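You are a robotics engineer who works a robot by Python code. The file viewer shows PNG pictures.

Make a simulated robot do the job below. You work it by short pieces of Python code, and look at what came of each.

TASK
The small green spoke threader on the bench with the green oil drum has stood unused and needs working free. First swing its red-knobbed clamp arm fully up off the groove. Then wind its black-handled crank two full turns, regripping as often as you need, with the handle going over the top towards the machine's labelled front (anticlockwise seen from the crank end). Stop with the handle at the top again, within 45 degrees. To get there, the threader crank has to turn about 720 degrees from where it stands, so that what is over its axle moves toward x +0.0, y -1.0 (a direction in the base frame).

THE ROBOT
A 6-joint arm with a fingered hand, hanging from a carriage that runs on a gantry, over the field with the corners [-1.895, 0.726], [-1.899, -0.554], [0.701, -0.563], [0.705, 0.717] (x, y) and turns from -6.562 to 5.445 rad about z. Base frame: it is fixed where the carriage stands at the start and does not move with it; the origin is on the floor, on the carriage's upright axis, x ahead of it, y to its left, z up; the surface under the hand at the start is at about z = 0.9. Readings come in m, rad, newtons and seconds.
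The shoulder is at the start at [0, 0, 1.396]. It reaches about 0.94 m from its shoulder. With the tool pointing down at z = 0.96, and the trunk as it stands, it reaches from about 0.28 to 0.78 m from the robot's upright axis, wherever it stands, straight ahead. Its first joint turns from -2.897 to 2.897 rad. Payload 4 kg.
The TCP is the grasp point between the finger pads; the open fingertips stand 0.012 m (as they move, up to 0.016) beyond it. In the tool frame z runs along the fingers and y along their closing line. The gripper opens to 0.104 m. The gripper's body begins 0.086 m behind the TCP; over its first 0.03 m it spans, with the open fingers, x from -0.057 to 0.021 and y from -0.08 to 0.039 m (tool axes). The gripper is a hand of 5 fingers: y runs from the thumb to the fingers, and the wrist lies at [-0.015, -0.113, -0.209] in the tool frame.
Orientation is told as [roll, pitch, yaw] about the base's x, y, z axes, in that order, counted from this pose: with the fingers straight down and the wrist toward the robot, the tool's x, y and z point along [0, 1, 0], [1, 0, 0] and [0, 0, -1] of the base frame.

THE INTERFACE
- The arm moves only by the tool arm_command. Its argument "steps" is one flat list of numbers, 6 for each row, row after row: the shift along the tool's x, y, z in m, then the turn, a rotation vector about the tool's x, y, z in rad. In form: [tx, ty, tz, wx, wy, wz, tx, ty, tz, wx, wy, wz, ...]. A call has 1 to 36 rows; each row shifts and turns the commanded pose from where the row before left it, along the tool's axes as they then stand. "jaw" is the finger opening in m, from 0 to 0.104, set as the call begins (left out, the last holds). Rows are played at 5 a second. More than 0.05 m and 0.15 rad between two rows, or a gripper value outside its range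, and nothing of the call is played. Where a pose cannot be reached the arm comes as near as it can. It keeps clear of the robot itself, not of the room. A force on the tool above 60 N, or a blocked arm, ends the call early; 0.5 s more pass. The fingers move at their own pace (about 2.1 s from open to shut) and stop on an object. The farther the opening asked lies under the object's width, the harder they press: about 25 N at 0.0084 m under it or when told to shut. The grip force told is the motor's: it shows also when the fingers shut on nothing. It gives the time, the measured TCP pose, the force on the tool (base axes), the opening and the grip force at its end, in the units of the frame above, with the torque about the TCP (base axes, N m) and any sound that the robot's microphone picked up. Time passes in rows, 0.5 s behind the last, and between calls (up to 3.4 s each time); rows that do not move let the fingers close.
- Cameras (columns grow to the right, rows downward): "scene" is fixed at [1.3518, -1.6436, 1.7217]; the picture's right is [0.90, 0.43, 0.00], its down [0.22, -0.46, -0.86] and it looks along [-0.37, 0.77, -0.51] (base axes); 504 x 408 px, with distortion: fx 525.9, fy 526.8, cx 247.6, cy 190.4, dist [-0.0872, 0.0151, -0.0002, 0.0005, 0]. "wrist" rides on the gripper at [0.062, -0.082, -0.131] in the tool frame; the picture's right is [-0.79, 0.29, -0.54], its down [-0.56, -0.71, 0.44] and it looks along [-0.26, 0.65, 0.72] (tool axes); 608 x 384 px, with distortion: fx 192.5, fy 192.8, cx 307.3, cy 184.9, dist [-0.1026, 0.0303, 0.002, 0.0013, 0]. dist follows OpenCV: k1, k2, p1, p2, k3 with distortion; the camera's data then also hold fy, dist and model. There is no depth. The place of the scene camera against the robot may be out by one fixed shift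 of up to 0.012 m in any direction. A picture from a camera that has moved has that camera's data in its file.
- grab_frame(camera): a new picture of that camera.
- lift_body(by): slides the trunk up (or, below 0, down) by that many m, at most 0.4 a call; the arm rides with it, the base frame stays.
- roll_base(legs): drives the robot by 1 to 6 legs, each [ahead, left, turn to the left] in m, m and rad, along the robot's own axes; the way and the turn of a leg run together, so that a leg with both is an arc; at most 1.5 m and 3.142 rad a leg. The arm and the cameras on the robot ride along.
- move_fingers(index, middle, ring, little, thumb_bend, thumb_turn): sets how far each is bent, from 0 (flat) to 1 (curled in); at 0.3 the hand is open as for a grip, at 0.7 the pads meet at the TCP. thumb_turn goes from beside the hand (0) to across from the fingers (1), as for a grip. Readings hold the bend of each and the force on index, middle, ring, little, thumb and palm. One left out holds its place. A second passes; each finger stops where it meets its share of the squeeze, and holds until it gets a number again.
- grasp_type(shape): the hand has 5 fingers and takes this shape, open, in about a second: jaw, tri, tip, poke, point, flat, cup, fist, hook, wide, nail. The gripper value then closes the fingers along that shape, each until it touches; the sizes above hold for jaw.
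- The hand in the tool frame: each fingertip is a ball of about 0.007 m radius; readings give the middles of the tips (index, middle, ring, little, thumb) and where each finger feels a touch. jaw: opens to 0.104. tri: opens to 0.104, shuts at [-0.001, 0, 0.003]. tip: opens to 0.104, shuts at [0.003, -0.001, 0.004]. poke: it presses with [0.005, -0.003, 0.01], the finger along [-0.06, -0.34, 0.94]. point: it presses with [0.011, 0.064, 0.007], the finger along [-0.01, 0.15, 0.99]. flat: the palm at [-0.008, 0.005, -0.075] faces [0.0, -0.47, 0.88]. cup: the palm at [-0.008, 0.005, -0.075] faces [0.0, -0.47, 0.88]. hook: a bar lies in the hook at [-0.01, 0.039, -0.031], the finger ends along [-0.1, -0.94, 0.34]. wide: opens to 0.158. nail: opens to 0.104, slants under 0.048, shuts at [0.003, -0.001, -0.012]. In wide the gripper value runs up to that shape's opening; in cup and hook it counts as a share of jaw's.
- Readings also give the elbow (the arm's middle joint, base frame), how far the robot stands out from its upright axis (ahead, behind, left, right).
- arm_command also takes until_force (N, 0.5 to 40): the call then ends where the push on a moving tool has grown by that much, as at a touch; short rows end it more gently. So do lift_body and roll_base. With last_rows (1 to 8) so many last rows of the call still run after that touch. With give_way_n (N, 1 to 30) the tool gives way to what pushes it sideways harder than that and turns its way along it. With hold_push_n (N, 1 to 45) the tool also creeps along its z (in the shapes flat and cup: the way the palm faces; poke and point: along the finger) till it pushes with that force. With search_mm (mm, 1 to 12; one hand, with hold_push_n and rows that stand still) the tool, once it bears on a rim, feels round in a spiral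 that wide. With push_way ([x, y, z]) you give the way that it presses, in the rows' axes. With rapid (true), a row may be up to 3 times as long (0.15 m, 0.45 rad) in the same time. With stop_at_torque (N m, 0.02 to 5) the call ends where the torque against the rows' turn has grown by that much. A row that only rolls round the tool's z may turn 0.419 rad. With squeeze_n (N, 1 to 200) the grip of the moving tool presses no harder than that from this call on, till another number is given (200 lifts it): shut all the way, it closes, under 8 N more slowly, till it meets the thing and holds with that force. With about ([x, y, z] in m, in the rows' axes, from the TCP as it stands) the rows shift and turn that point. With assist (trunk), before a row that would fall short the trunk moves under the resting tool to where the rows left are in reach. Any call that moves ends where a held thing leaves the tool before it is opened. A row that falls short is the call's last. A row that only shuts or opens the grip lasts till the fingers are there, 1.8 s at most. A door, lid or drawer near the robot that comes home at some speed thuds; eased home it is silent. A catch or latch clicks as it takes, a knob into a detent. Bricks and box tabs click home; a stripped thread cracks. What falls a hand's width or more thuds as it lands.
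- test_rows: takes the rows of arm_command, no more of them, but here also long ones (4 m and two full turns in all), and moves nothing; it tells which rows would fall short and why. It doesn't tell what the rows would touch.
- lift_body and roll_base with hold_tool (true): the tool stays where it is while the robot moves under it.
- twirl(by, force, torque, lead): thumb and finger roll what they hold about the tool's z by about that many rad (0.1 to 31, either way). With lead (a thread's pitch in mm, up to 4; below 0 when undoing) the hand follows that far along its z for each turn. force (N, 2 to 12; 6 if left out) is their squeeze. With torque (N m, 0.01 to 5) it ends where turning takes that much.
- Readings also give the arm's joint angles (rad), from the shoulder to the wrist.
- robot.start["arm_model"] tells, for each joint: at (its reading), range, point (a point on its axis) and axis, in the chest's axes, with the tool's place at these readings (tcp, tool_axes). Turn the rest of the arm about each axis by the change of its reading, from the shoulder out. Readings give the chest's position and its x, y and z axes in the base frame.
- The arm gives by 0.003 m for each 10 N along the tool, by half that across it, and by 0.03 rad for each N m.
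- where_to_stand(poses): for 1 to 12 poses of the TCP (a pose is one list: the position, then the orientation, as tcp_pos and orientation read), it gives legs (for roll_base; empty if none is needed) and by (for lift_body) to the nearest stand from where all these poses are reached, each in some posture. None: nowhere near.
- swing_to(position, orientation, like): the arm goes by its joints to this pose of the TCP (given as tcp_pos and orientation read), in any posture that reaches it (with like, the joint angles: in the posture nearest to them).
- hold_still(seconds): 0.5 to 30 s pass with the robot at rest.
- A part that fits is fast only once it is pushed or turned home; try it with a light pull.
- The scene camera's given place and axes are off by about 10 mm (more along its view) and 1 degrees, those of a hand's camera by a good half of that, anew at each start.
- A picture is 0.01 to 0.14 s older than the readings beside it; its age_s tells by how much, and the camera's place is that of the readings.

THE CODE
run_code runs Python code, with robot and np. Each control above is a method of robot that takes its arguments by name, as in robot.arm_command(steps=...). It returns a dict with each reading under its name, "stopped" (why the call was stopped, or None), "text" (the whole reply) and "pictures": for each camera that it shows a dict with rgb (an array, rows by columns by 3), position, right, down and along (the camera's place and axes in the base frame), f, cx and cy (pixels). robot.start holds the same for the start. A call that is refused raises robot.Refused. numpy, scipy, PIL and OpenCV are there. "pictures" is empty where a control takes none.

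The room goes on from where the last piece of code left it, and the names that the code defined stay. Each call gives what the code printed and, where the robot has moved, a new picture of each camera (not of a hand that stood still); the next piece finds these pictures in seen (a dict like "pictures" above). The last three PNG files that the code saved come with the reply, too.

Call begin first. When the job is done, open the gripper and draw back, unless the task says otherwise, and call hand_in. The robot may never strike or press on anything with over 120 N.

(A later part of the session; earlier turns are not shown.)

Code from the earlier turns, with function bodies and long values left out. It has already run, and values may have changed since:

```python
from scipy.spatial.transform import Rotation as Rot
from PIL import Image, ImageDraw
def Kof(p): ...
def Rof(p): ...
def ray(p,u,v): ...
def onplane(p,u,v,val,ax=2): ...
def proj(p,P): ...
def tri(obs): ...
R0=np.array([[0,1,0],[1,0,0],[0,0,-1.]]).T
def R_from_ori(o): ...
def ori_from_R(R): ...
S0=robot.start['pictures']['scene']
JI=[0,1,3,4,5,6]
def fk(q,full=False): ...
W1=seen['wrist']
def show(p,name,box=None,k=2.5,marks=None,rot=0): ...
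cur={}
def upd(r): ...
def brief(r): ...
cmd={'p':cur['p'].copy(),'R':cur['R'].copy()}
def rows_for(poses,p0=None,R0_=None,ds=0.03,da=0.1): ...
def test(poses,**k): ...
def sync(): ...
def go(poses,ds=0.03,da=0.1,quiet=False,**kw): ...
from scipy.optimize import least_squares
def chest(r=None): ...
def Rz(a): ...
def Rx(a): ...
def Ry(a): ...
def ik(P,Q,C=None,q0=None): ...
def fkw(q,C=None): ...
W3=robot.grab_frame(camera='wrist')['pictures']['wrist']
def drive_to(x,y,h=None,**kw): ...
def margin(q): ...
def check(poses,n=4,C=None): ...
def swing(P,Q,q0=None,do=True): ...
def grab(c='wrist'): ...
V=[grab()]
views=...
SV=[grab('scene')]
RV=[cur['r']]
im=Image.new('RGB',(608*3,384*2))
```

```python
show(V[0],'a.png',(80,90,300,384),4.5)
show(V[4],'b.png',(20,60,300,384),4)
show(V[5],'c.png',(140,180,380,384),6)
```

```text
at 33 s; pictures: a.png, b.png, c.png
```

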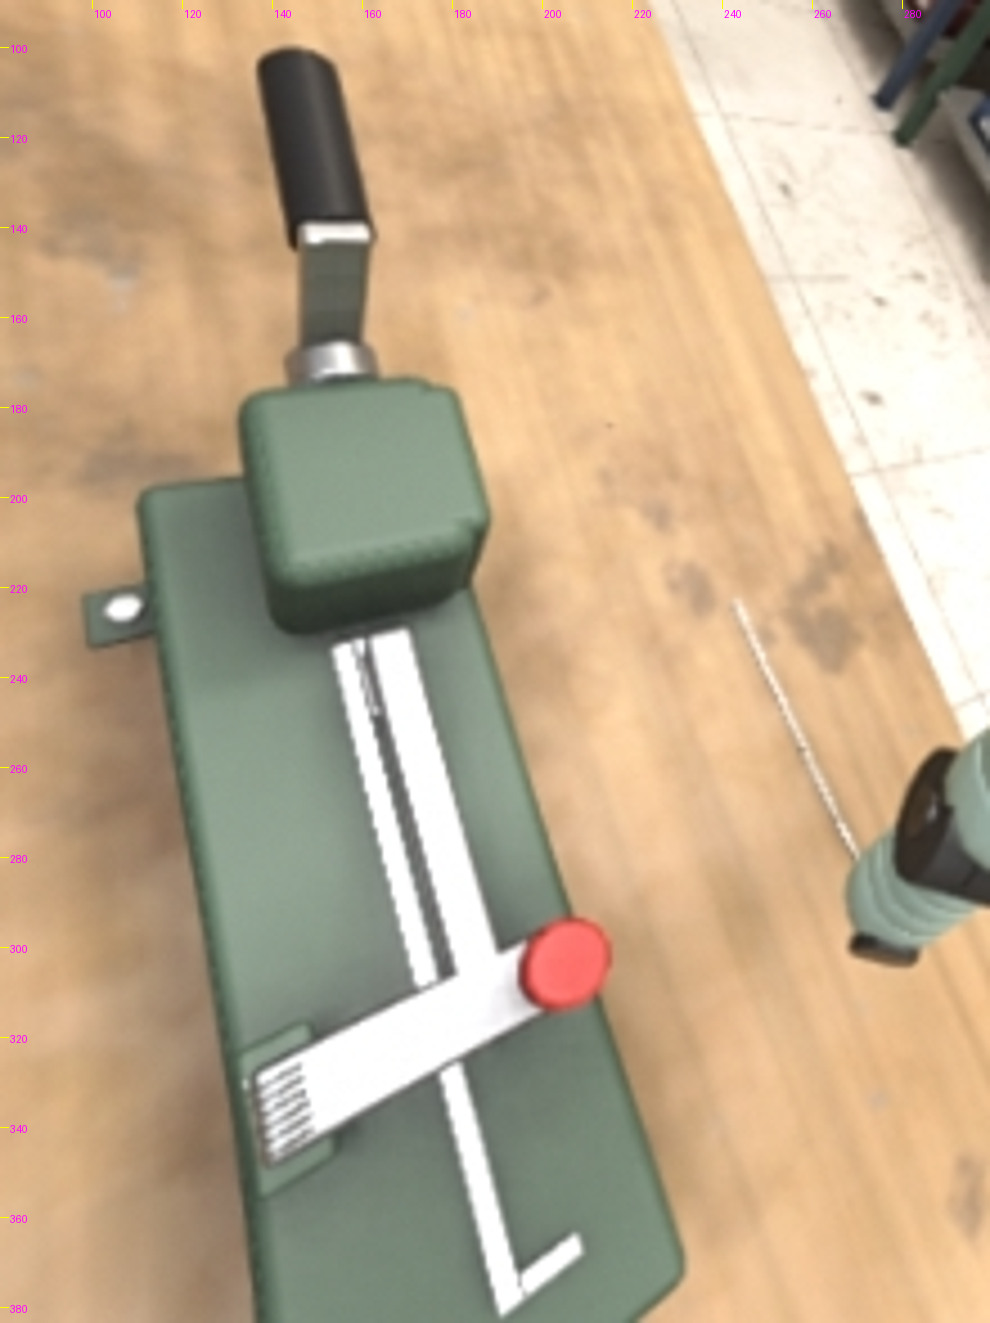

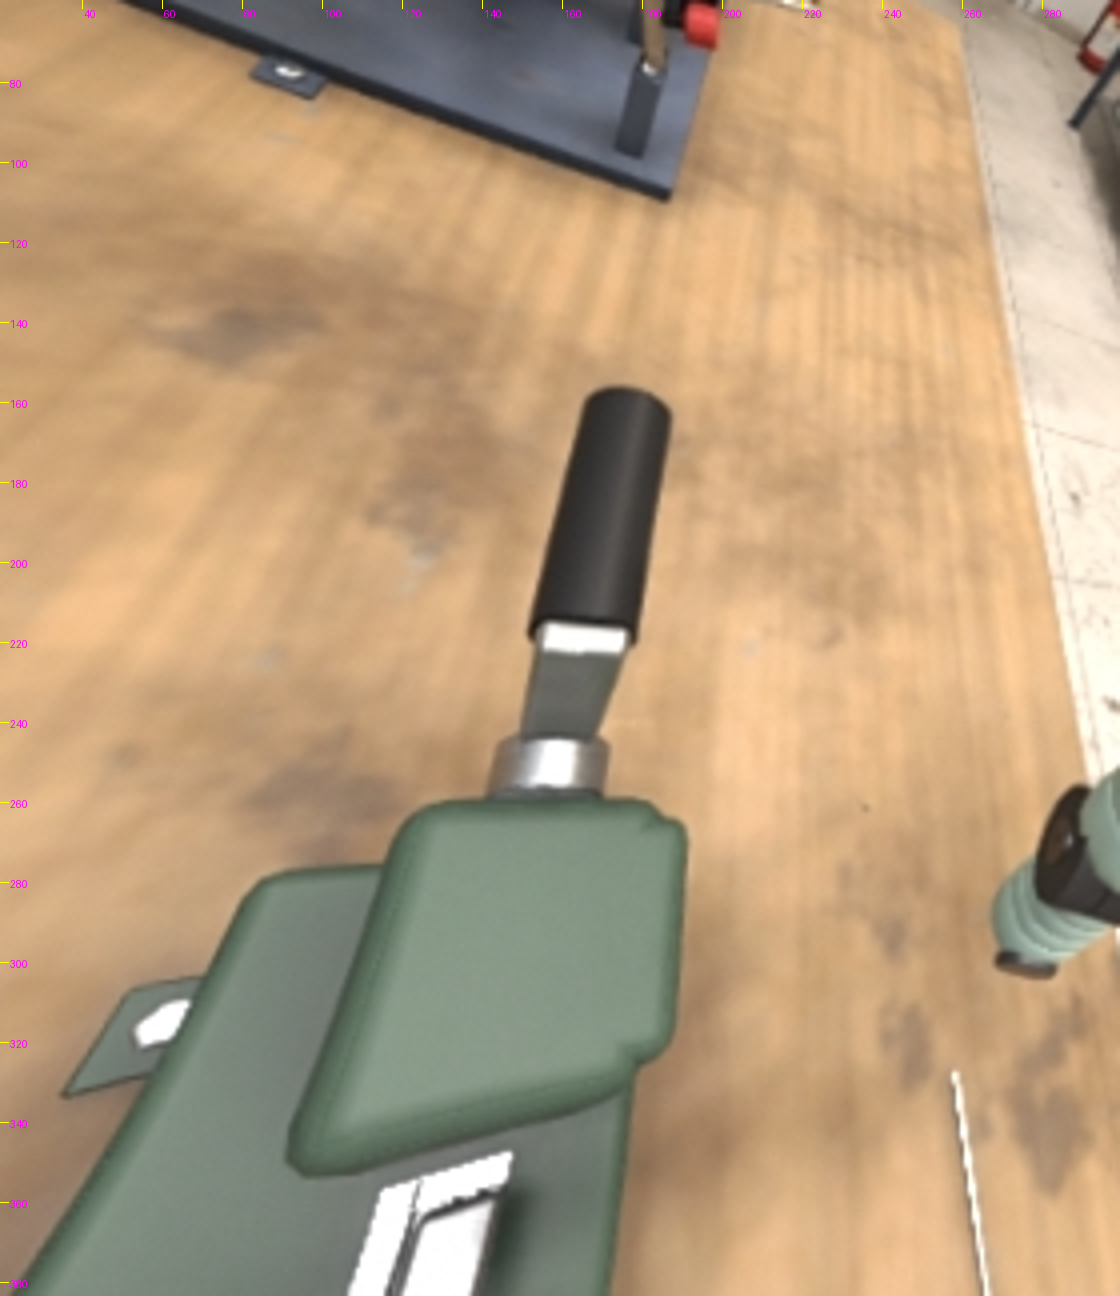

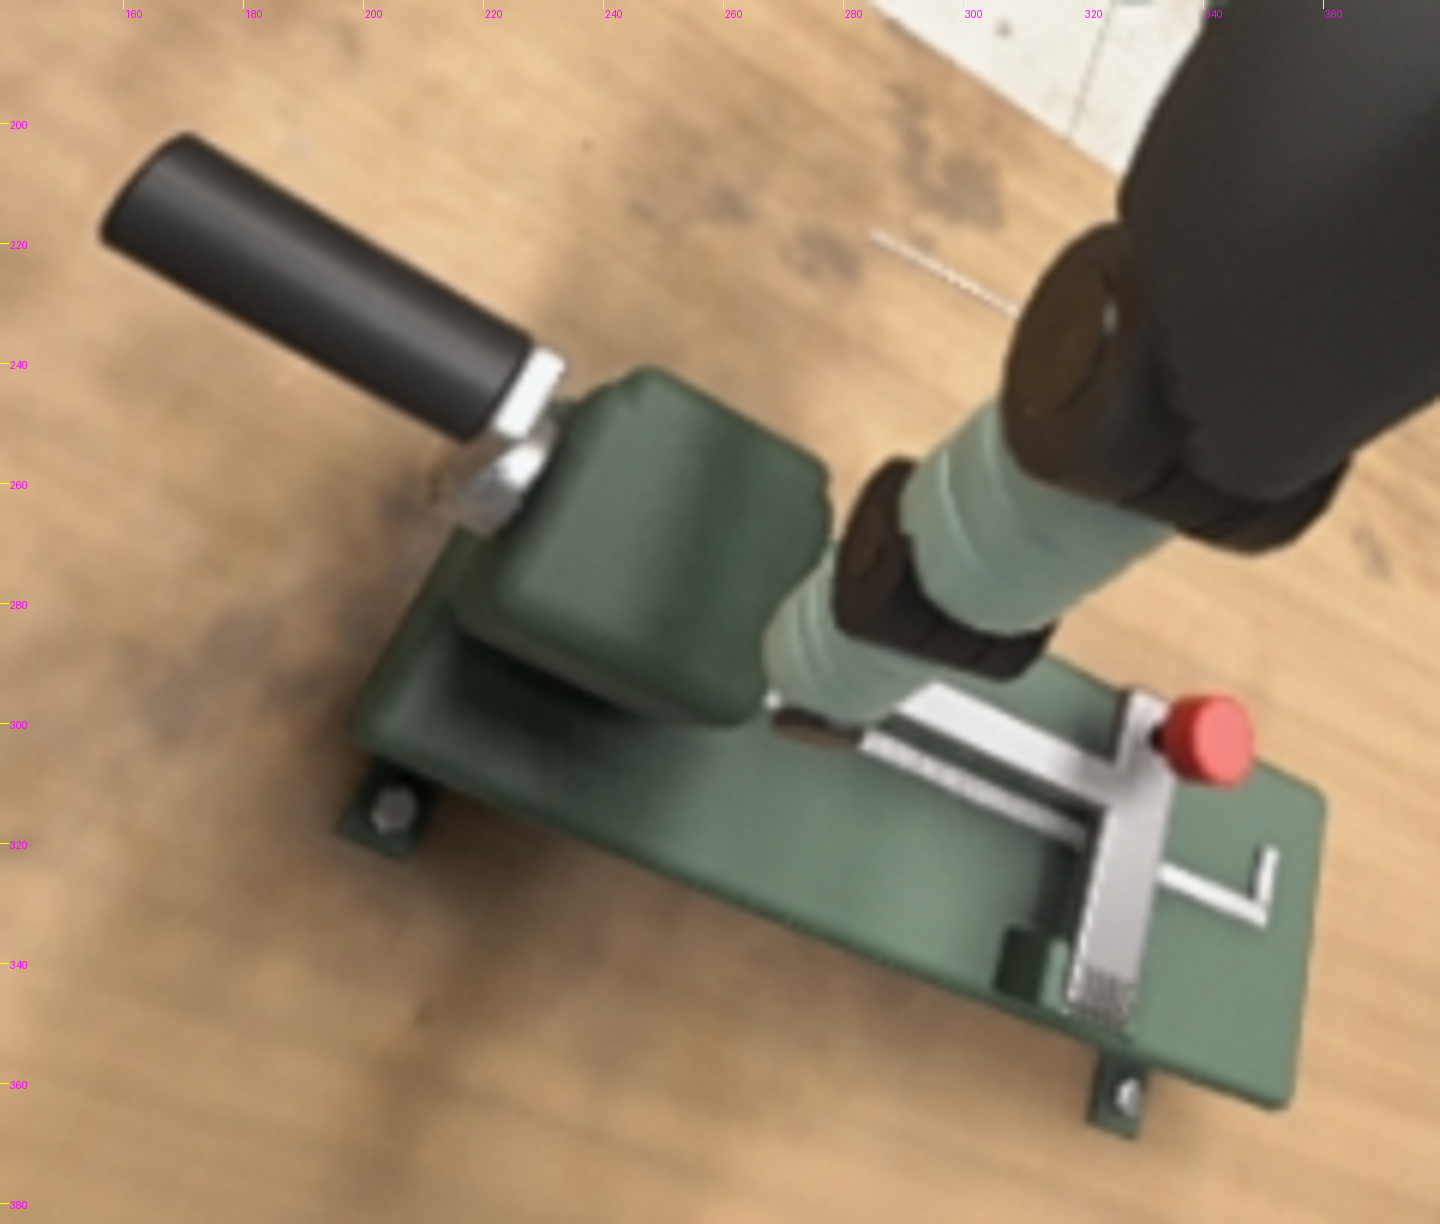

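```python
Z={0:((80,90),4.5),1:((80,0),4),2:((0,100),4.5),3:((0,50),4.5),4:((20,60),4),5:((140,180),6)}
raw={'knob':{0:(567,962),1:(489,865),2:(888,623),3:(824,667),5:(1222,740)},
'boltR':{0:(122,608),1:(99,580),4:(163,1022),5:(394,809)},
'boltL':{1:(220,1308),2:(898,1089),5:(1128,1097)},
'Lc':{0:(503,1315),1:(431,1200),2:(1032,906),3:(408,1018),5:(1265,926)},
'Lt':{0:(583,1249),1:(510,1163),2:(1072,832),3:(536,1052),5:(1278,850)},
'spoke':{0:(737,600),1:(683,658),2:(853,246),3:(1235,746),4:(955,1072),5:(872,234)},
'bend':{1:(821,966),2:(1196,474),3:(1144,1187)},
'cranktop':{0:(335,233),1:(275,142),3:(1151,143),4:(584,637),5:(530,392)},
'speck':{0:(610,425),1:(568,494),2:(561,121),4:(865,807),5:(587,145)},
'h+':{0:(255,1076),1:(191,931),2:(625,886),3:(560,563)},
'h-':{0:(272,1165),1:(207,1009),2:(709,929),3:(484,622)},
's+':{0:(370,634),1:(314,579),2:(379,454),3:(945,421)},
's-':{0:(408,629),1:(356,577),2:(429,420),3:(973,438)},
'front':{1:(521,915),3:(826,778)}}
def zc(i,xy): (b,k)=Z[i];return (xy[0]/k+b[0]-.5,xy[1]/k+b[1]-.5)
OBS={n:{i:zc(i,xy) for i,xy in d.items()} for n,d in raw.items()}
def corr(p,e):
    R=Rof(p);q=dict(p);q['position']=np.array(p['position'])+R@e[:3];R2=R@Rot.from_rotvec(e[3:6]).as_matrix()
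    q['right'],q['down'],q['along']=R2.T;return q
names=list(OBS)
X0=np.array([tri([(V[i],*uv) for i,uv in OBS[n].items()])[0] for n in names])
def res(x):
    e=x[:6];ev=x[6:6+36].reshape(6,6);X=x[42:].reshape(-1,3);cs=[corr(corr(v,e),ev[i]) for i,v in enumerate(V[:6])];o=[]
    for j,n in enumerate(names):
        for i,uv in OBS[n].items(): o+=list((proj(cs[i],X[j])[0]-uv)/0.4)
    return np.r_[o,e[:3]/0.005,e[3:]/0.01,(ev[:,:3]/0.0007).ravel(),(ev[:,3:]/0.002).ravel()]
s=least_squares(res,np.r_[np.zeros(42),X0.ravel()],loss='soft_l1',x_scale=0.001)
E=s.x[:6];XP=dict(zip(names,s.x[42:].reshape(-1,3)))
cov=np.linalg.inv(s.jac.T@s.jac);sd=np.sqrt(np.diag(cov))
print('E',E,sd[:6],'rms',np.sqrt(np.mean(s.fun[:-42]**2))*0.4)
for j,n in enumerate(names): print(n,XP[n],'raw',X0[j],'sd',sd[42+3*j:45+3*j])
VC=[corr(corr(v,E),s.x[6:42].reshape(6,6)[i]) for i,v in enumerate(V)]
```

```text
E [ 0.0038  0.0084  0.003  -0.0062  0.0059 -0.0017] [0.0041 0.0027 0.0037 0.0037 0.0035 0.0034] rms 0.22388409149496713
knob [ 0.9276 -0.9587  1.0017] raw [ 0.937  -0.9564  1.0045] sd [0.001  0.0012 0.0064]
boltR [ 1.078  -0.8857  0.9098] raw [ 1.0869 -0.8827  0.9173] sd [0.0013 0.0014 0.0067]
boltL [ 0.8575 -0.8858  0.9082] raw [ 0.8682 -0.8872  0.9108] sd [0.0013 0.0017 0.0068]
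Lc [ 0.8613 -0.9323  0.9558] raw [ 0.8702 -0.9303  0.9586] sd [0.0011 0.0014 0.0066]
Lt [ 0.8614 -0.951   0.9557] raw [ 0.8705 -0.949   0.9587] sd [0.0011 0.0014 0.0066]
spoke [ 1.0275 -1.0791  0.9059] raw [ 1.0378 -1.0753  0.9096] sd [0.0011 0.0011 0.0068]
bend [ 0.8781 -1.088   0.9065] raw [ 0.8871 -1.0835  0.9104] sd [0.0012 0.0019 0.0074]
cranktop [ 1.1127 -0.9439  1.0456] raw [ 1.1206 -0.9387  1.0511] sd [0.0012 0.0011 0.0063]
speck [ 1.1217 -1.0528  0.9041] raw [ 1.1314 -1.0491  0.9111] sd [0.0014 0.0012 0.0068]
h+ [ 0.9365 -0.9002  0.9758] raw [ 0.9442 -0.8965  0.9823] sd [0.0011 0.0014 0.0066]
h- [ 0.9187 -0.9004  0.9766] raw [ 0.9266 -0.8968  0.9829] sd [0.0011 0.0014 0.0065]
s+ [ 1.027  -0.9393  0.9779] raw [ 1.0347 -0.9345  0.9845] sd [0.0014 0.0012 0.0066]
s- [ 1.0268 -0.9486  0.9783] raw [ 1.0336 -0.9438  0.9859] sd [0.0013 0.0011 0.0066]
front [ 0.9193 -0.9679  0.9754] raw [ 0.924  -0.9605  0.9858] sd [0.0012 0.0012 0.0067]
at 33 s; pictures: none, as the robot has not moved
```

```python
Qk=R_from_ori([0,0,-0.6])
path=[([0.95,-0.96,1.10],R_from_ori([0,0,-1.0])),([0.885,-0.92,1.06],Qk)]
if check(path): go(path)
r=upd(robot.grasp_type(shape='poke'));print(r['text'])
```

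```text
q [ 0.18  0.05  1.76 -0.05 -1.16  0.02] elbow [ 0.707  -0.5966  1.2699] wrist [ 0.8761 -0.8727  1.3092]
  q [ 0.6   0.01  1.7  -1.01 -1.01  0.19] elbow [ 0.6829 -0.5883  1.2679] wrist [ 0.7829 -0.8684  1.2692]
worst 0.0 margin 0.45
t 36.0 tcp [0.8849, -0.9196, 1.0588] ori [-0.003, -0.004, -0.601] F [0.0, -0.1, 0.9] T [-0.02, 0.01, 0.0] open 0.1036 gf 0.0 ff [0.0, 0.0, 0.1, 0.1, 0.1, 0.0] q [0.599, 0.003, 0.0, 1.695, -0.997, -0.998, 0.173] elbow [0.6841, -0.5882, 1.2707] STOP None
    ["joints allow a turn about the tool's z of: [0.524, -0.349]"]
time: 37.6
tcp_pos: [0.885, -0.9197, 1.0589]
orientation: [-0.003, -0.002, -0.601]
wrist_force: [-0.8, 0.8, 0.0]
wrist_torque: [-0.02, 0.0, 0.0]
opening: 0.0
gripper_force: 0.0
shape: poke
bend: [0.71, 0.9, 0.92, 0.92, 1.0, 0.89]
finger forces: [0.0, 0.1, 0.1, 0.1, 0.0, 0.1]
fingertips: [[0.0048, -0.0012, 0.0028], [-0.009, -0.0039, -0.0418], [-0.0255, -0.0082, -0.0508], [-0.0423, -0.0097, -0.0561], [0.0139, 0.0002, -0.0355]]
joint angles: [0.599, 0.003, 0.0, 1.695, -0.995, -1.0, 0.175]
elbow: [0.6841, -0.5882, 1.2707]
trunk travel left (down, up): [-0.595, 0.003]
robot x, y, heading: [0.6777, -0.549, -0.857]
stands out: [0.463, 0.098, 0.098, 0.214]
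chest position: [0.6782, -0.548, 1.6434]
chest axes: [[0.6564, -0.7544, 0.0], [0.7544, 0.6564, 0.0], [0.0, 0.0, 1.0]]
at 38 s; pictures: scene, wrist
```

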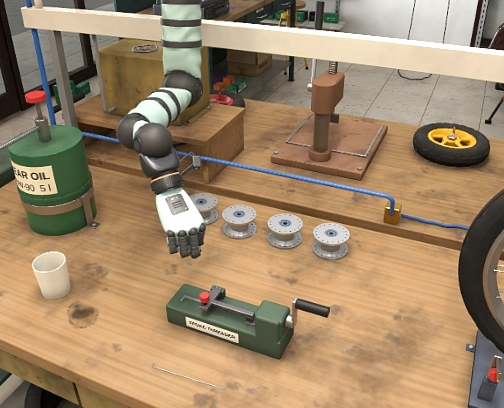

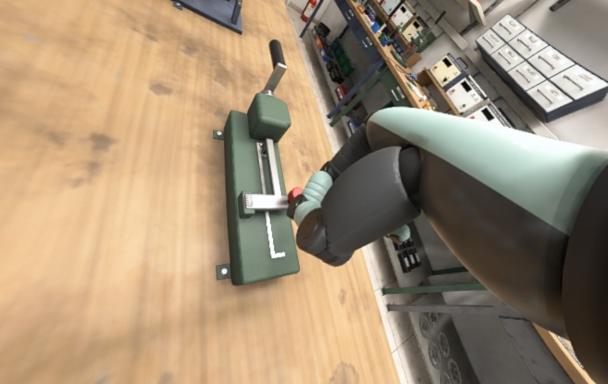

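```python
print([onplane(VC[1],*zc(1,xy),0.953) for xy in [(270,1390),(610,1195),(103,450),(425,580)]])
go([([0.862,-0.925,1.03],None),([0.862,-0.925,0.985],None)])
r=go([([0.862,-0.925,0.945],None)],ds=0.002,until_force=2)
h=upd(robot.hold_still(seconds=0.7));brief(h)
tip=cur['p']+cur['R']@np.array(h['fingertips'][0]);print('tip',tip,'surface',tip[2]-0.007)
Vt=grab();St=grab('scene')
sync();go([([0.862,-0.925,1.06],None)])
show(St,'a.png',(140,230,340,380),7,marks=[tip,XP['knob'],XP['cranktop'],XP['Lc'],XP['spoke'],XP['bend']])
```

```text
[array([ 0.8404, -0.8965,  0.953 ]), array([ 0.8424, -0.9722,  0.953 ]), array([ 1.0932, -0.8958,  0.953 ]), array([ 1.0424, -0.9722,  0.953 ])]
t 38.8 tcp [0.863, -0.9228, 0.9852] ori [-0.001, -0.002, -0.601] F [0.6, -1.2, 0.5] T [0.01, 0.0, -0.02] open 0.0 gf 0.1 ff [0.0, 0.0, 0.0, 0.0, 0.0, 0.1] q [0.637, -0.007, 0.0, 1.452, -0.778, -0.84, -0.147] elbow [0.6853, -0.5792, 1.2673] STOP None
    ["joints allow a turn about the tool's z of: [1.745, -1.396]"]
t 42.2 tcp [0.8627, -0.9266, 0.9615] ori [-0.003, -0.002, -0.601] F [-0.6, 0.1, 0.9] T [-0.01, -0.03, 0.02] open 0.0 gf 0.0 ff [0.8, 0.0, 0.0, 0.1, 0.0, 0.0] q [0.623, 0.01, 0.0, 1.354, -0.707, -0.777, -0.225] elbow [0.6817, -0.5898, 1.2684] STOP stopped in row 14: the force on the tool changed by as much as was asked; the commanded pose now lies on the row's line, as far along as the tool got
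    ['touch: [[0.0101, 0.0009, 0.0114], -, -, -, -]', "joints allow a turn about the tool's z of: [2.443, -1.222]", "stopped in row 14: the force on the tool changed by as much as was asked; the commanded pose now lies on the row's line, as far along as the tool got"]
t 42.9 tcp [0.8615, -0.9252, 0.9598] ori [-0.003, -0.002, -0.601] F [-0.4, -0.8, 0.0] T [-0.01, -0.02, -0.05] open 0.0 gf 0.1 ff [0.1, 0.1, 0.0, 0.1, 0.1, 0.1] q [0.625, 0.007, 0.0, 1.356, -0.709, -0.777, -0.227] elbow [0.6819, -0.5884, 1.2673] STOP None
    ['mean force: [-0.29, 0.1, 0.41]']
tip [ 0.8636 -0.9202  0.9566] surface 0.9495819208570748
t 44.1 tcp [0.861, -0.9266, 1.0589] ori [-0.004, -0.002, -0.601] F [0.5, -0.2, 0.0] T [0.03, 0.02, -0.01] open 0.0 gf 0.1 ff [0.1, 0.0, 0.1, 0.0, 0.0, 0.0] q [0.682, 0.017, 0.0, 1.679, -1.082, -0.99, 0.178] elbow [0.6808, -0.5927, 1.268] STOP None
    ["joints allow a turn about the tool's z of: [0.524, -0.349]"]
at 44 s; pictures: scene, wrist, a.png
```

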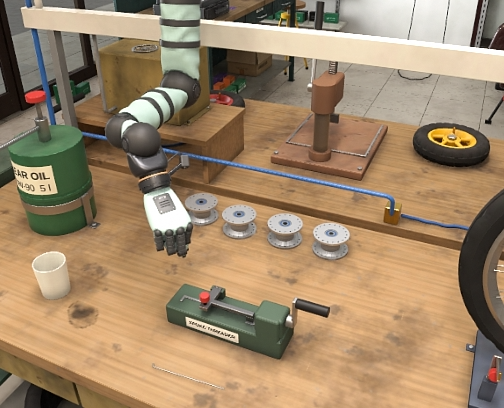

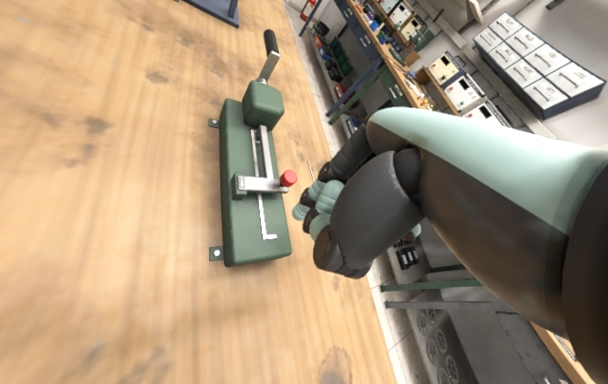

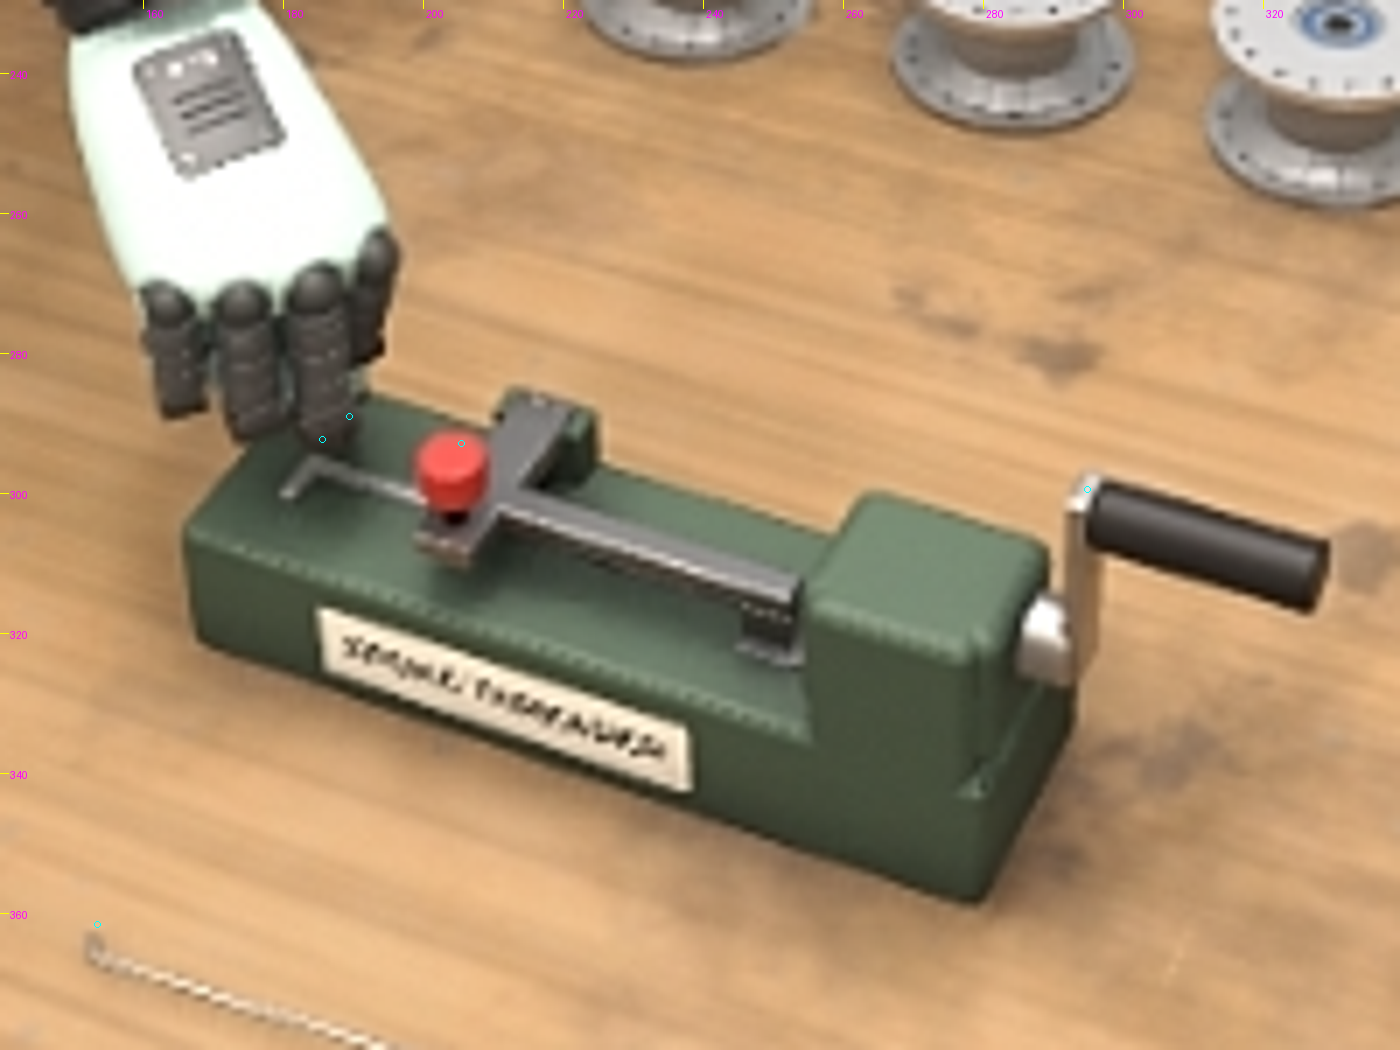

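```python
def sc(xy): return (xy[0]/7+140-.5,xy[1]/7+230-.5)
SOBS={'knob':sc((451,456)),'cranktop':sc((1084,494)),'Lc':sc((312,460)),'Lt':sc((283,493)),'bend':sc((91,955)),'spoke':(222.7,388),'speck':None,'front':sc((417,535)),'s-':sc((793,595)),'h-':sc((528,393))}
SOBS={k:v for k,v in SOBS.items() if v is not None}
def res2(x):
    es=x[-6:];x1=x[:-6];X=dict(zip(names,x1[42:].reshape(-1,3)));c=corr(S0,es);o=[]
    for n,uv in SOBS.items(): o+=list((proj(c,X[n])[0]-uv)/0.6)
    return np.r_[res(x1),o,es[:3]/0.012,es[3:]/0.017,(X['speck'][2]-0.9)/0.001,(X['Lc'][2]-0.951)/0.001]
s2=least_squares(res2,np.r_[s.x,np.zeros(6)],loss='soft_l1',x_scale=0.001)
E=s2.x[:6];ES=s2.x[-6:];XP=dict(zip(names,s2.x[42:-6].reshape(-1,3)))
print(E,ES)
for n in names: print(n,XP[n], (proj(corr(S0,ES),XP[n])[0]-SOBS[n]) if n in SOBS else '')
VC=[corr(corr(v,E),s2.x[6:42].reshape(6,6)[i]) for i,v in enumerate(V)];SC=corr(S0,ES)
yc=XP['cranktop'][1]
print('handle end c',onplane(SC,*sc((1320,577)),yc,1),'root c',onplane(SC,*sc((1100,514)),yc,1))
print('hub c',onplane(SC,*sc((1045,640)),yc,1))
print('handle end',tri([(SC,*sc((1320,577))),(VC[5],*zc(5,(143,187))),(VC[4],*zc(4,(627,412))),(VC[0],*zc(0,(297,66)))]))
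print('handle root',tri([(SC,*sc((1098,514))),(VC[5],*zc(5,(497,390)))]))
print('hub',tri([(SC,*sc((1045,640))),(VC[5],*zc(5,(495,485))),(VC[4],*zc(4,(548,775))),(VC[0],*zc(0,(332,368))),(VC[1],*zc(1,(286,332)))]))
def width(p,a,b,P):
    o,d1=ray(p,*a);o,d2=ray(p,*b);return np.arccos(d1@d2)*np.linalg.norm(P-o)
print('handle dia',width(VC[5],zc(5,(188,132)),zc(5,(100,240)),np.array([1.18,yc,1.033])))
print('knob dia',width(VC[1],zc(1,(443,867)),zc(1,(534,865)),XP['knob']))
print('knob bottom',onplane(SC,*sc((452,512)),XP['knob'][1]-0.009,1),onplane(SC,*sc((452,478)),XP['knob'][1]-0.009,1))
print('housing',[onplane(SC,*sc(xy),-0.970,1) for xy in [(965,650),(815,600),(978,905)]])
```

```text
[ 0.0016  0.01    0.0049 -0.0063  0.0051 -0.0015] [0.0004 0.0054 0.0071 0.0034 0.0043 0.0131]
knob [ 0.9279 -0.9582  0.9977] [0.4149 0.0783]
boltR [ 1.0786 -0.8849  0.9058] 
boltL [ 0.8575 -0.885   0.9037] 
Lc [ 0.8612 -0.9317  0.9511] [ 0.2313 -0.5576]
Lt [ 0.8614 -0.9505  0.9514] [-0.1377  0.1145]
spoke [ 1.028  -1.0788  0.9018] [0.0389 0.1279]
bend [ 0.8784 -1.0889  0.9002] [ 0.1348 -0.1225]
cranktop [ 1.1133 -0.9434  1.0418] [ 0.0611 -0.074 ]
speck [ 1.1224 -1.0524  0.9   ] 
h+ [ 0.9368 -0.8995  0.9716] 
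h- [ 0.9189 -0.8997  0.9724] [-0.2324 -0.0859]
s+ [ 1.0277 -0.9388  0.9737] 
s- [ 1.0275 -0.948   0.9742] [-1.2042  0.2694]
front [ 0.9194 -0.9674  0.9716] [0.0992 0.125 ]
handle end c [ 1.1788 -0.9434  1.0375] root c [ 1.1179 -0.9434  1.0363]
hub c [ 1.1041 -0.9434  0.9847]
handle end (array([ 1.178 , -0.9429,  1.0365]), [0.0007, 0.0006, 0.0011, 0.001])
handle root (array([ 1.1172, -0.9428,  1.0356]), [0.0, 0.0])
hub (array([ 1.1055, -0.9426,  0.9877]), [0.0029, 0.0031, 0.0009, 0.0016, 0.002])
handle dia 0.019258364506913515
knob dia 0.019912256327235086
knob bottom [ 0.9315 -0.9672  0.9854] [ 0.9323 -0.9672  0.9986]
housing [array([ 1.091 , -0.97  ,  0.9996]), array([ 1.0468, -0.97  ,  1.0002]), array([ 1.0972, -0.97  ,  0.9028])]
at 44 s; pictures: none, as the robot has not moved
```

```python
HG=np.array([0.928,-0.905,0.968]);KN=np.array([0.928,-0.958,0.9915])
def knob(th): return HG+Rx(-np.radians(th))@(KN-HG)
c0,A0=chest()
for bx in (0.678,0.58,0.5):
  for zs in (1.64,):
    C=(np.array([bx,c0[1],zs]),A0)
    for r0,r1 in ((0,0),(15,-15),(25,-35)):
        out=[];q=[0.5,0.3,0,1,-1,-0.8,0]
        for th in (0,40,80,120):
            Q=Rx(np.radians(r0+(r1-r0)*th/120))@R0
            q,e=ik(knob(th)-Q@np.array([0.003,0,0.004]),Q,C,q);out.append(f"{e:.3f} {np.round(q[JI],2)} ey{fkw(q,C)[2][2][1]:.2f}")
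        print(bx,zs,r0,r1,*out,sep=' | ')
r=upd(robot.grasp_type(shape='tip'));print(r['fingertips'],r['bend'])
r=go([(cmd['p']+[0,0,0.002],None)],jaw=0.045);r=upd(robot.hold_still(seconds=1));print(r['fingertips'],r['bend'],r['opening'])
```

```text
0.678 | 1.64 | 0 | 0 | 0.000 [ 0.56  0.4   0.92 -1.13 -0.85 -0.37] ey-0.73 | 0.000 [ 0.57  0.32  1.16 -1.3  -0.91 -0.15] ey-0.70 | 0.000 [ 0.55  0.22  1.33 -1.38 -0.92 -0.04] ey-0.66 | 0.000 [ 0.53  0.12  1.38 -1.3  -0.91 -0.11] ey-0.63
0.678 | 1.64 | 15 | -15 | 0.001 [ 0.57  0.81  0.07 -0.99 -0.73 -0.59] ey-0.84 | 0.045 [ 0.59  0.83  0.03 -1.08 -0.72 -0.64] ey-0.85 | 0.087 [ 0.61  0.78  0.03 -1.14 -0.66 -0.76] ey-0.84 | 0.112 [ 0.67  0.65  0.03 -1.14 -0.47 -1.05] ey-0.80
0.678 | 1.64 | 25 | -35 | 0.027 [ 0.57  0.82  0.05 -1.02 -0.76 -0.49] ey-0.85 | 0.045 [ 0.59  0.83  0.03 -1.08 -0.72 -0.64] ey-0.85 | 0.109 [ 0.66  0.73  0.03 -1.14 -0.54 -0.96] ey-0.83 | 0.125 [ 0.82  0.34  0.03 -1.23  0.18 -1.87] ey-0.71
0.58 | 1.64 | 0 | 0 | 0.000 [ 0.34  0.5   0.76 -0.89 -0.77 -0.4 ] ey-0.75 | 0.000 [ 0.33  0.4   1.04 -1.04 -0.87 -0.19] ey-0.72 | 0.000 [ 0.3   0.3   1.22 -1.09 -0.9  -0.09] ey-0.68 | 0.000 [ 0.26  0.21  1.26 -1.01 -0.88 -0.14] ey-0.65
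0.58 | 1.64 | 15 | -15 | 0.015 [ 0.37  0.81  0.12 -0.87 -0.64 -0.48] ey-0.83 | 0.032 [ 0.36  0.86  0.03 -0.9  -0.62 -0.56] ey-0.84 | 0.075 [ 0.34  0.83  0.03 -0.93 -0.57 -0.65] ey-0.83 | 0.102 [ 0.34  0.73  0.03 -0.9  -0.4  -0.84] ey-0.81
0.58 | 1.64 | 25 | -35 | 0.039 [ 0.38  0.82  0.1  -0.91 -0.66 -0.37] ey-0.83 | 0.000 [ 0.35  0.48  0.89 -1.09 -0.85 -0.15] ey-0.74 | 0.000 [ 0.2   0.11  1.47 -0.73 -0.89 -0.41] ey-0.61 | 0.000 [-0.12 -0.12  1.57 -0.07 -0.6  -0.87] ey-0.54
0.5 | 1.64 | 0 | 0 | 0.000 [ 0.17  0.71  0.37 -0.67 -0.6  -0.5 ] ey-0.78 | 0.000 [ 0.16  0.53  0.83 -0.82 -0.79 -0.26] ey-0.74 | 0.000 [ 0.12  0.41  1.04 -0.86 -0.85 -0.15] ey-0.70 | 0.000 [ 0.07  0.34  1.08 -0.79 -0.83 -0.18] ey-0.68
0.5 | 1.64 | 15 | -15 | 0.032 [ 0.21  0.83  0.15 -0.74 -0.56 -0.41] ey-0.81 | 0.000 [ 0.19  0.62  0.64 -0.86 -0.75 -0.24] ey-0.76 | 0.000 [ 0.09  0.35  1.15 -0.76 -0.87 -0.23] ey-0.68 | 0.000 [-0.06  0.17  1.32 -0.42 -0.81 -0.47] ey-0.62
0.5 | 1.64 | 25 | -35 | 0.056 [ 0.23  0.83  0.14 -0.8  -0.58 -0.3 ] ey-0.82 | 0.000 [ 0.19  0.62  0.64 -0.86 -0.75 -0.24] ey-0.76 | 0.000 [ 0.    0.23  1.3  -0.51 -0.85 -0.44] ey-0.64 | 0.000 [-0.3   0.05  1.38  0.09 -0.58 -0.85] ey-0.58
[[0.0107, 0.0566, 0.0039], [-0.0102, -0.0049, -0.0471], [-0.0261, -0.007, -0.055], [-0.0422, -0.0109, -0.061], [-0.0003, -0.0575, 0.0023]] [0.32, 0.93, 0.95, 0.96, 0.34, 0.98]
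t 45.7 tcp [0.8619, -0.9253, 1.0626] ori [-0.003, -0.002, -0.601] F [-0.6, 1.0, 0.1] T [0.0, 0.01, 0.01] open 0.0815 gf 0.1 ff [0.0, 0.0, 0.1, 0.0, 0.0, 0.1] q [0.681, 0.019, 0.0, 1.688, -1.1, -0.997, 0.201] elbow [0.6779, -0.5925, 1.2672] STOP None
    ["joints allow a turn about the tool's z of: [0.349, -0.175]"]
[[0.0076, 0.028, 0.0039], [-0.0102, -0.0049, -0.0471], [-0.0264, -0.007, -0.0558], [-0.0424, -0.0102, -0.0625], [0.0005, -0.0327, 0.003]] [0.53, 0.93, 0.95, 0.96, 0.52, 1.0] 0.045
at 47 s; pictures: scene, wrist
```

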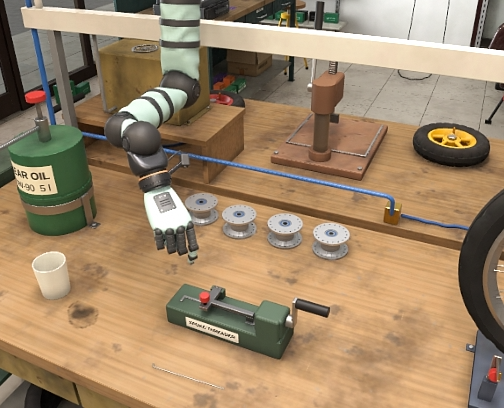

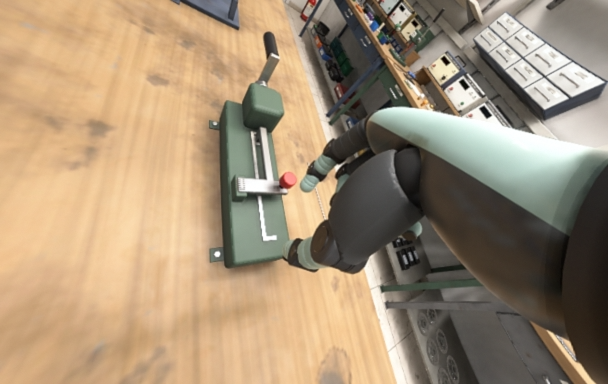

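```python
_ik=ik
def ik(P,Q,C=None,q0=None):
    q,e=_ik(P,Q,C,q0)
    if e>1e-4:
        q1=q.copy();q1[3]=max(q[3],1.0);q1[1]-=0.3
        q2,e2=_ik(P,Q,C,q1)
        if e2<e: return q2,e2
    return q,e
PIN=np.array([0.0035,-0.0015,0.0035])
def kpose(th,rollk=-0.2):
    Q=Rx(np.radians(rollk*th))@R0
    return knob(th)-Q@PIN,Q
P,Q=kpose(0)
path=[(P+[0,0,0.05],Q)]
ok=check(path+[kpose(t) for t in (0,30,60,90,110)])
if ok:
    go(path);robot.hold_still(seconds=0.5)
    w=corr(grab(),E);sN=corr(grab('scene'),ES)
    show(w,'a.png',(150,100,400,330),5,marks=[XP['knob'],XP['Lc'],XP['h+'],XP['h-']]+[cur['p']+cur['R']@np.array(cur['r']['fingertips'][i]) for i in (0,4)])
```

```text
q [ 0.57  0.41  1.09 -1.33 -0.91 -0.13] elbow [ 0.7041 -0.7289  1.3129] wrist [ 0.8161 -0.9765  1.2542]
  q [ 0.56  0.41  0.9  -1.11 -0.84 -0.39] elbow [ 0.7065 -0.729   1.3131] wrist [ 0.8161 -0.9765  1.2042]
  q [ 0.55  0.26  1.23 -1.16 -0.89 -0.3 ] elbow [ 0.7001 -0.6785  1.2896] wrist [ 0.8161 -0.9353  1.2283]
  q [ 0.52  0.11  1.47 -1.11 -0.9  -0.33] elbow [ 0.693  -0.6233  1.2736] wrist [ 0.8161 -0.885   1.2376]
  q [ 0.47 -0.05  1.62 -0.93 -0.86 -0.49] elbow [ 0.6827 -0.5656  1.2661] wrist [ 0.8161 -0.8334  1.229 ]
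  q [ 0.41 -0.14  1.66 -0.76 -0.8  -0.64] elbow [ 0.6733 -0.5328  1.266 ] wrist [ 0.8161 -0.8023  1.2139]
worst 0.0 margin 0.14
t 48.7 tcp [0.9299, -0.9621, 1.0447] ori [0.003, 0.004, 0.006] F [0.9, -0.4, 0.5] T [0.02, 0.02, 0.01] open 0.0441 gf 0.0 ff [0.1, 0.0, 0.0, 0.0, 0.0, 0.1] q [0.574, 0.41, 0.0, 1.075, -1.326, -0.911, -0.136] elbow [0.7065, -0.7281, 1.3146] STOP None
    ["joints allow a turn about the tool's z of: [2.094, -0.698]"]
at 49 s; pictures: scene, wrist, a.png
```

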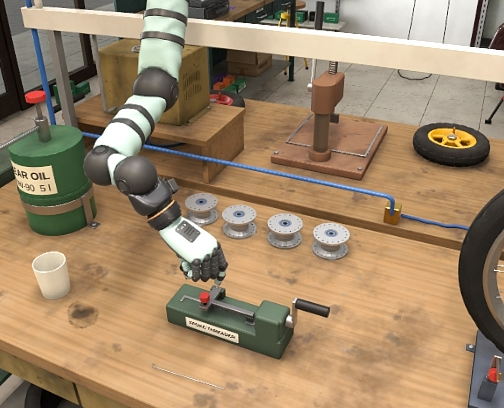

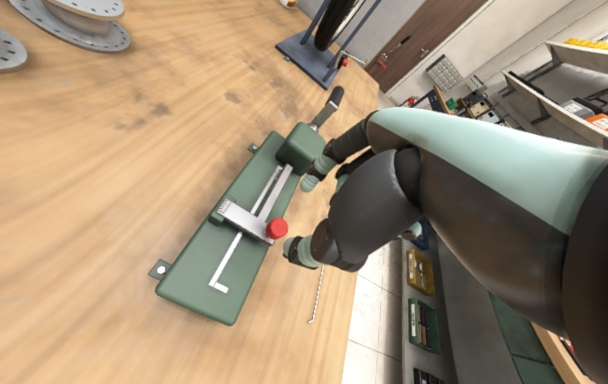

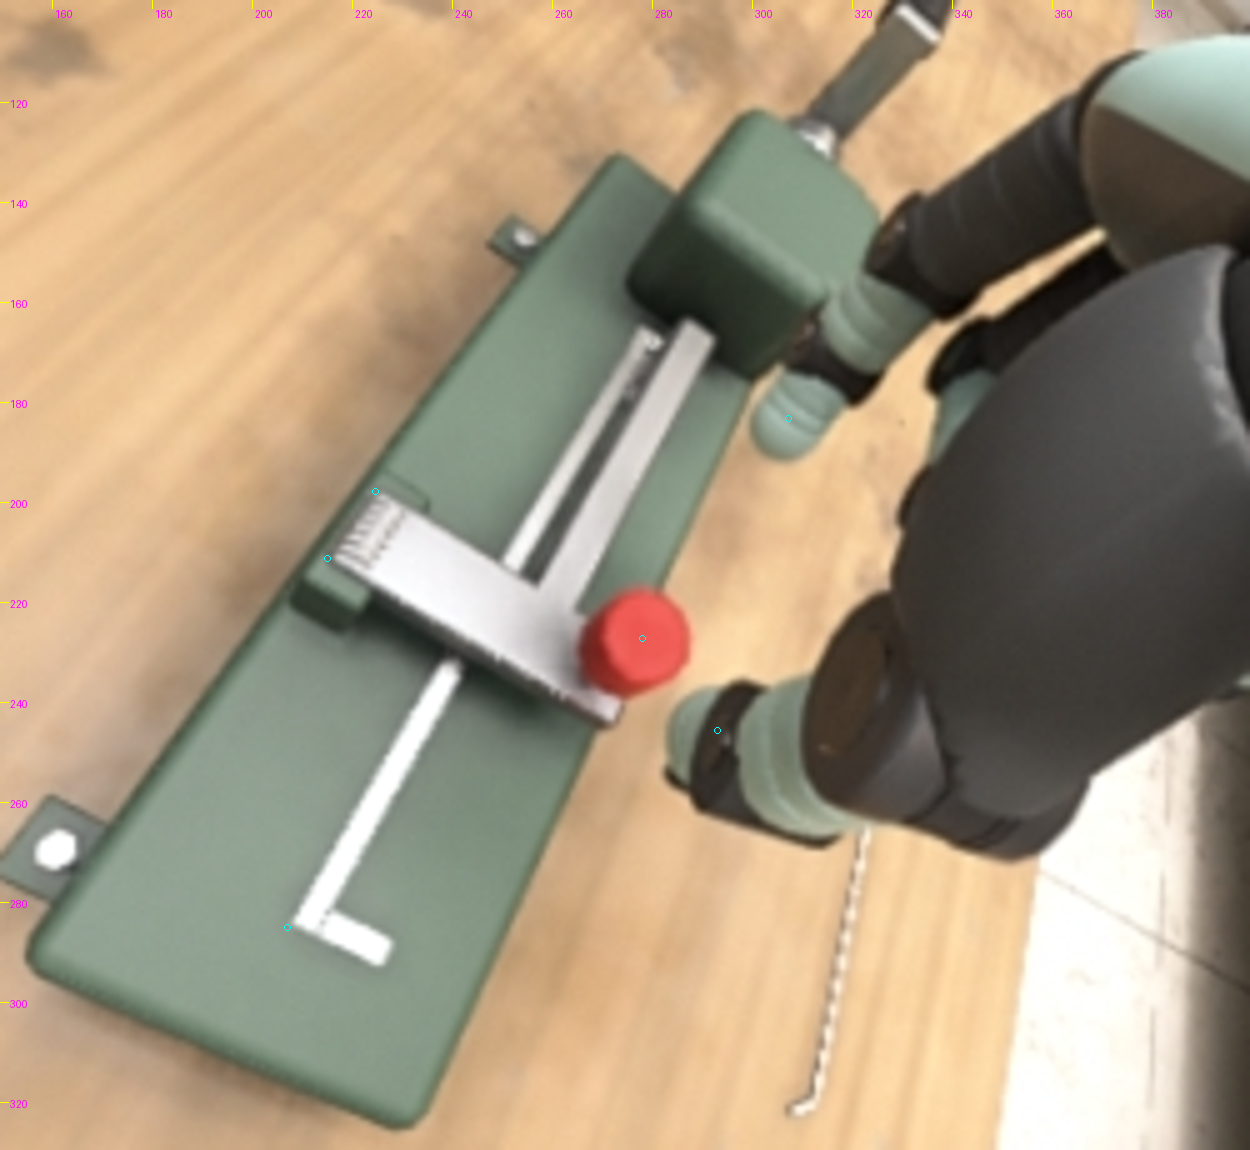

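```python
def kpose(th,rollk=-0.12):
    Q=Rx(np.radians(rollk*th))@Rz(-0.15)@R0
    return knob(th)-Q@PIN,Q
P,Q=kpose(0)
go([(P+[0,0,0.025],Q)],jaw=0.038)
r=go([(P,Q)],ds=0.005,until_force=4)
def tips(r=None):
    r=r or cur['r'];return np.array([np.array(r['tcp_pos'])+R_from_ori(r['orientation'])@np.array(t) for t in r['fingertips']])
print(tips()[[0,4]])
if not r['stopped']:
    r=upd(robot.arm_command(steps=[0]*6*6,jaw=0.0,squeeze_n=12));brief(r);print(tips()[[0,4]])
w=corr(grab(),E);sN=corr(grab('scene'),ES)
show(w,'a.png',(150,100,400,330),5,marks=[XP['knob']]);show(sN,'b.png',(140,230,340,380),7)
```

```text
t 50.0 tcp [0.9281, -0.9619, 1.0187] ori [0.002, -0.002, -0.146] F [-0.3, 0.0, 0.5] T [0.01, 0.0, 0.03] open 0.0393 gf 0.1 ff [0.0, 0.1, 0.0, 0.0, 0.1, 0.1] q [0.564, 0.325, 0.0, 1.124, -1.131, -0.88, -0.18] elbow [0.7039, -0.7004, 1.3007] STOP None
    ["joints allow a turn about the tool's z of: [2.618, -0.698]"]
t 51.4 tcp [0.9303, -0.9623, 0.9967] ori [0.0, -0.002, -0.144] F [-0.5, -0.3, 0.5] T [0.0, -0.01, -0.01] open 0.0393 gf 0.1 ff [0.0, 0.0, 0.1, 0.1, 0.1, 0.0] q [0.552, 0.332, 0.0, 1.03, -1.031, -0.836, -0.298] elbow [0.7055, -0.7026, 1.3017] STOP None
    ["joints allow a turn about the tool's z of: [2.443, -0.524]"]
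[[ 0.9561 -0.9583  0.9931]
 [ 0.9042 -0.9573  0.9929]]
t 54.0 tcp [0.93, -0.9618, 0.9966] ori [0.0, -0.002, -0.146] F [0.8, -0.5, 0.6] T [0.03, -0.02, 0.0] open 0.0168 gf 5.1 ff [4.4, 0.0, 0.1, 0.0, 4.9, 0.1] q [0.553, 0.33, 0.0, 1.031, -1.031, -0.836, -0.297] elbow [0.7021, -0.7026, 1.3013] STOP None
    ['mean force: [-0.2, 0.15, -0.02]', 'touch: [[0.0051, 0.0096, 0.0044], -, -, -, [0.001, -0.0104, 0.0031]]', "joints allow a turn about the tool's z of: [2.443, -0.524]"]
[[ 0.9442 -0.9564  0.9921]
 [ 0.9127 -0.9588  0.9934]]
at 54 s; pictures: scene, wrist, a.png, b.png
```

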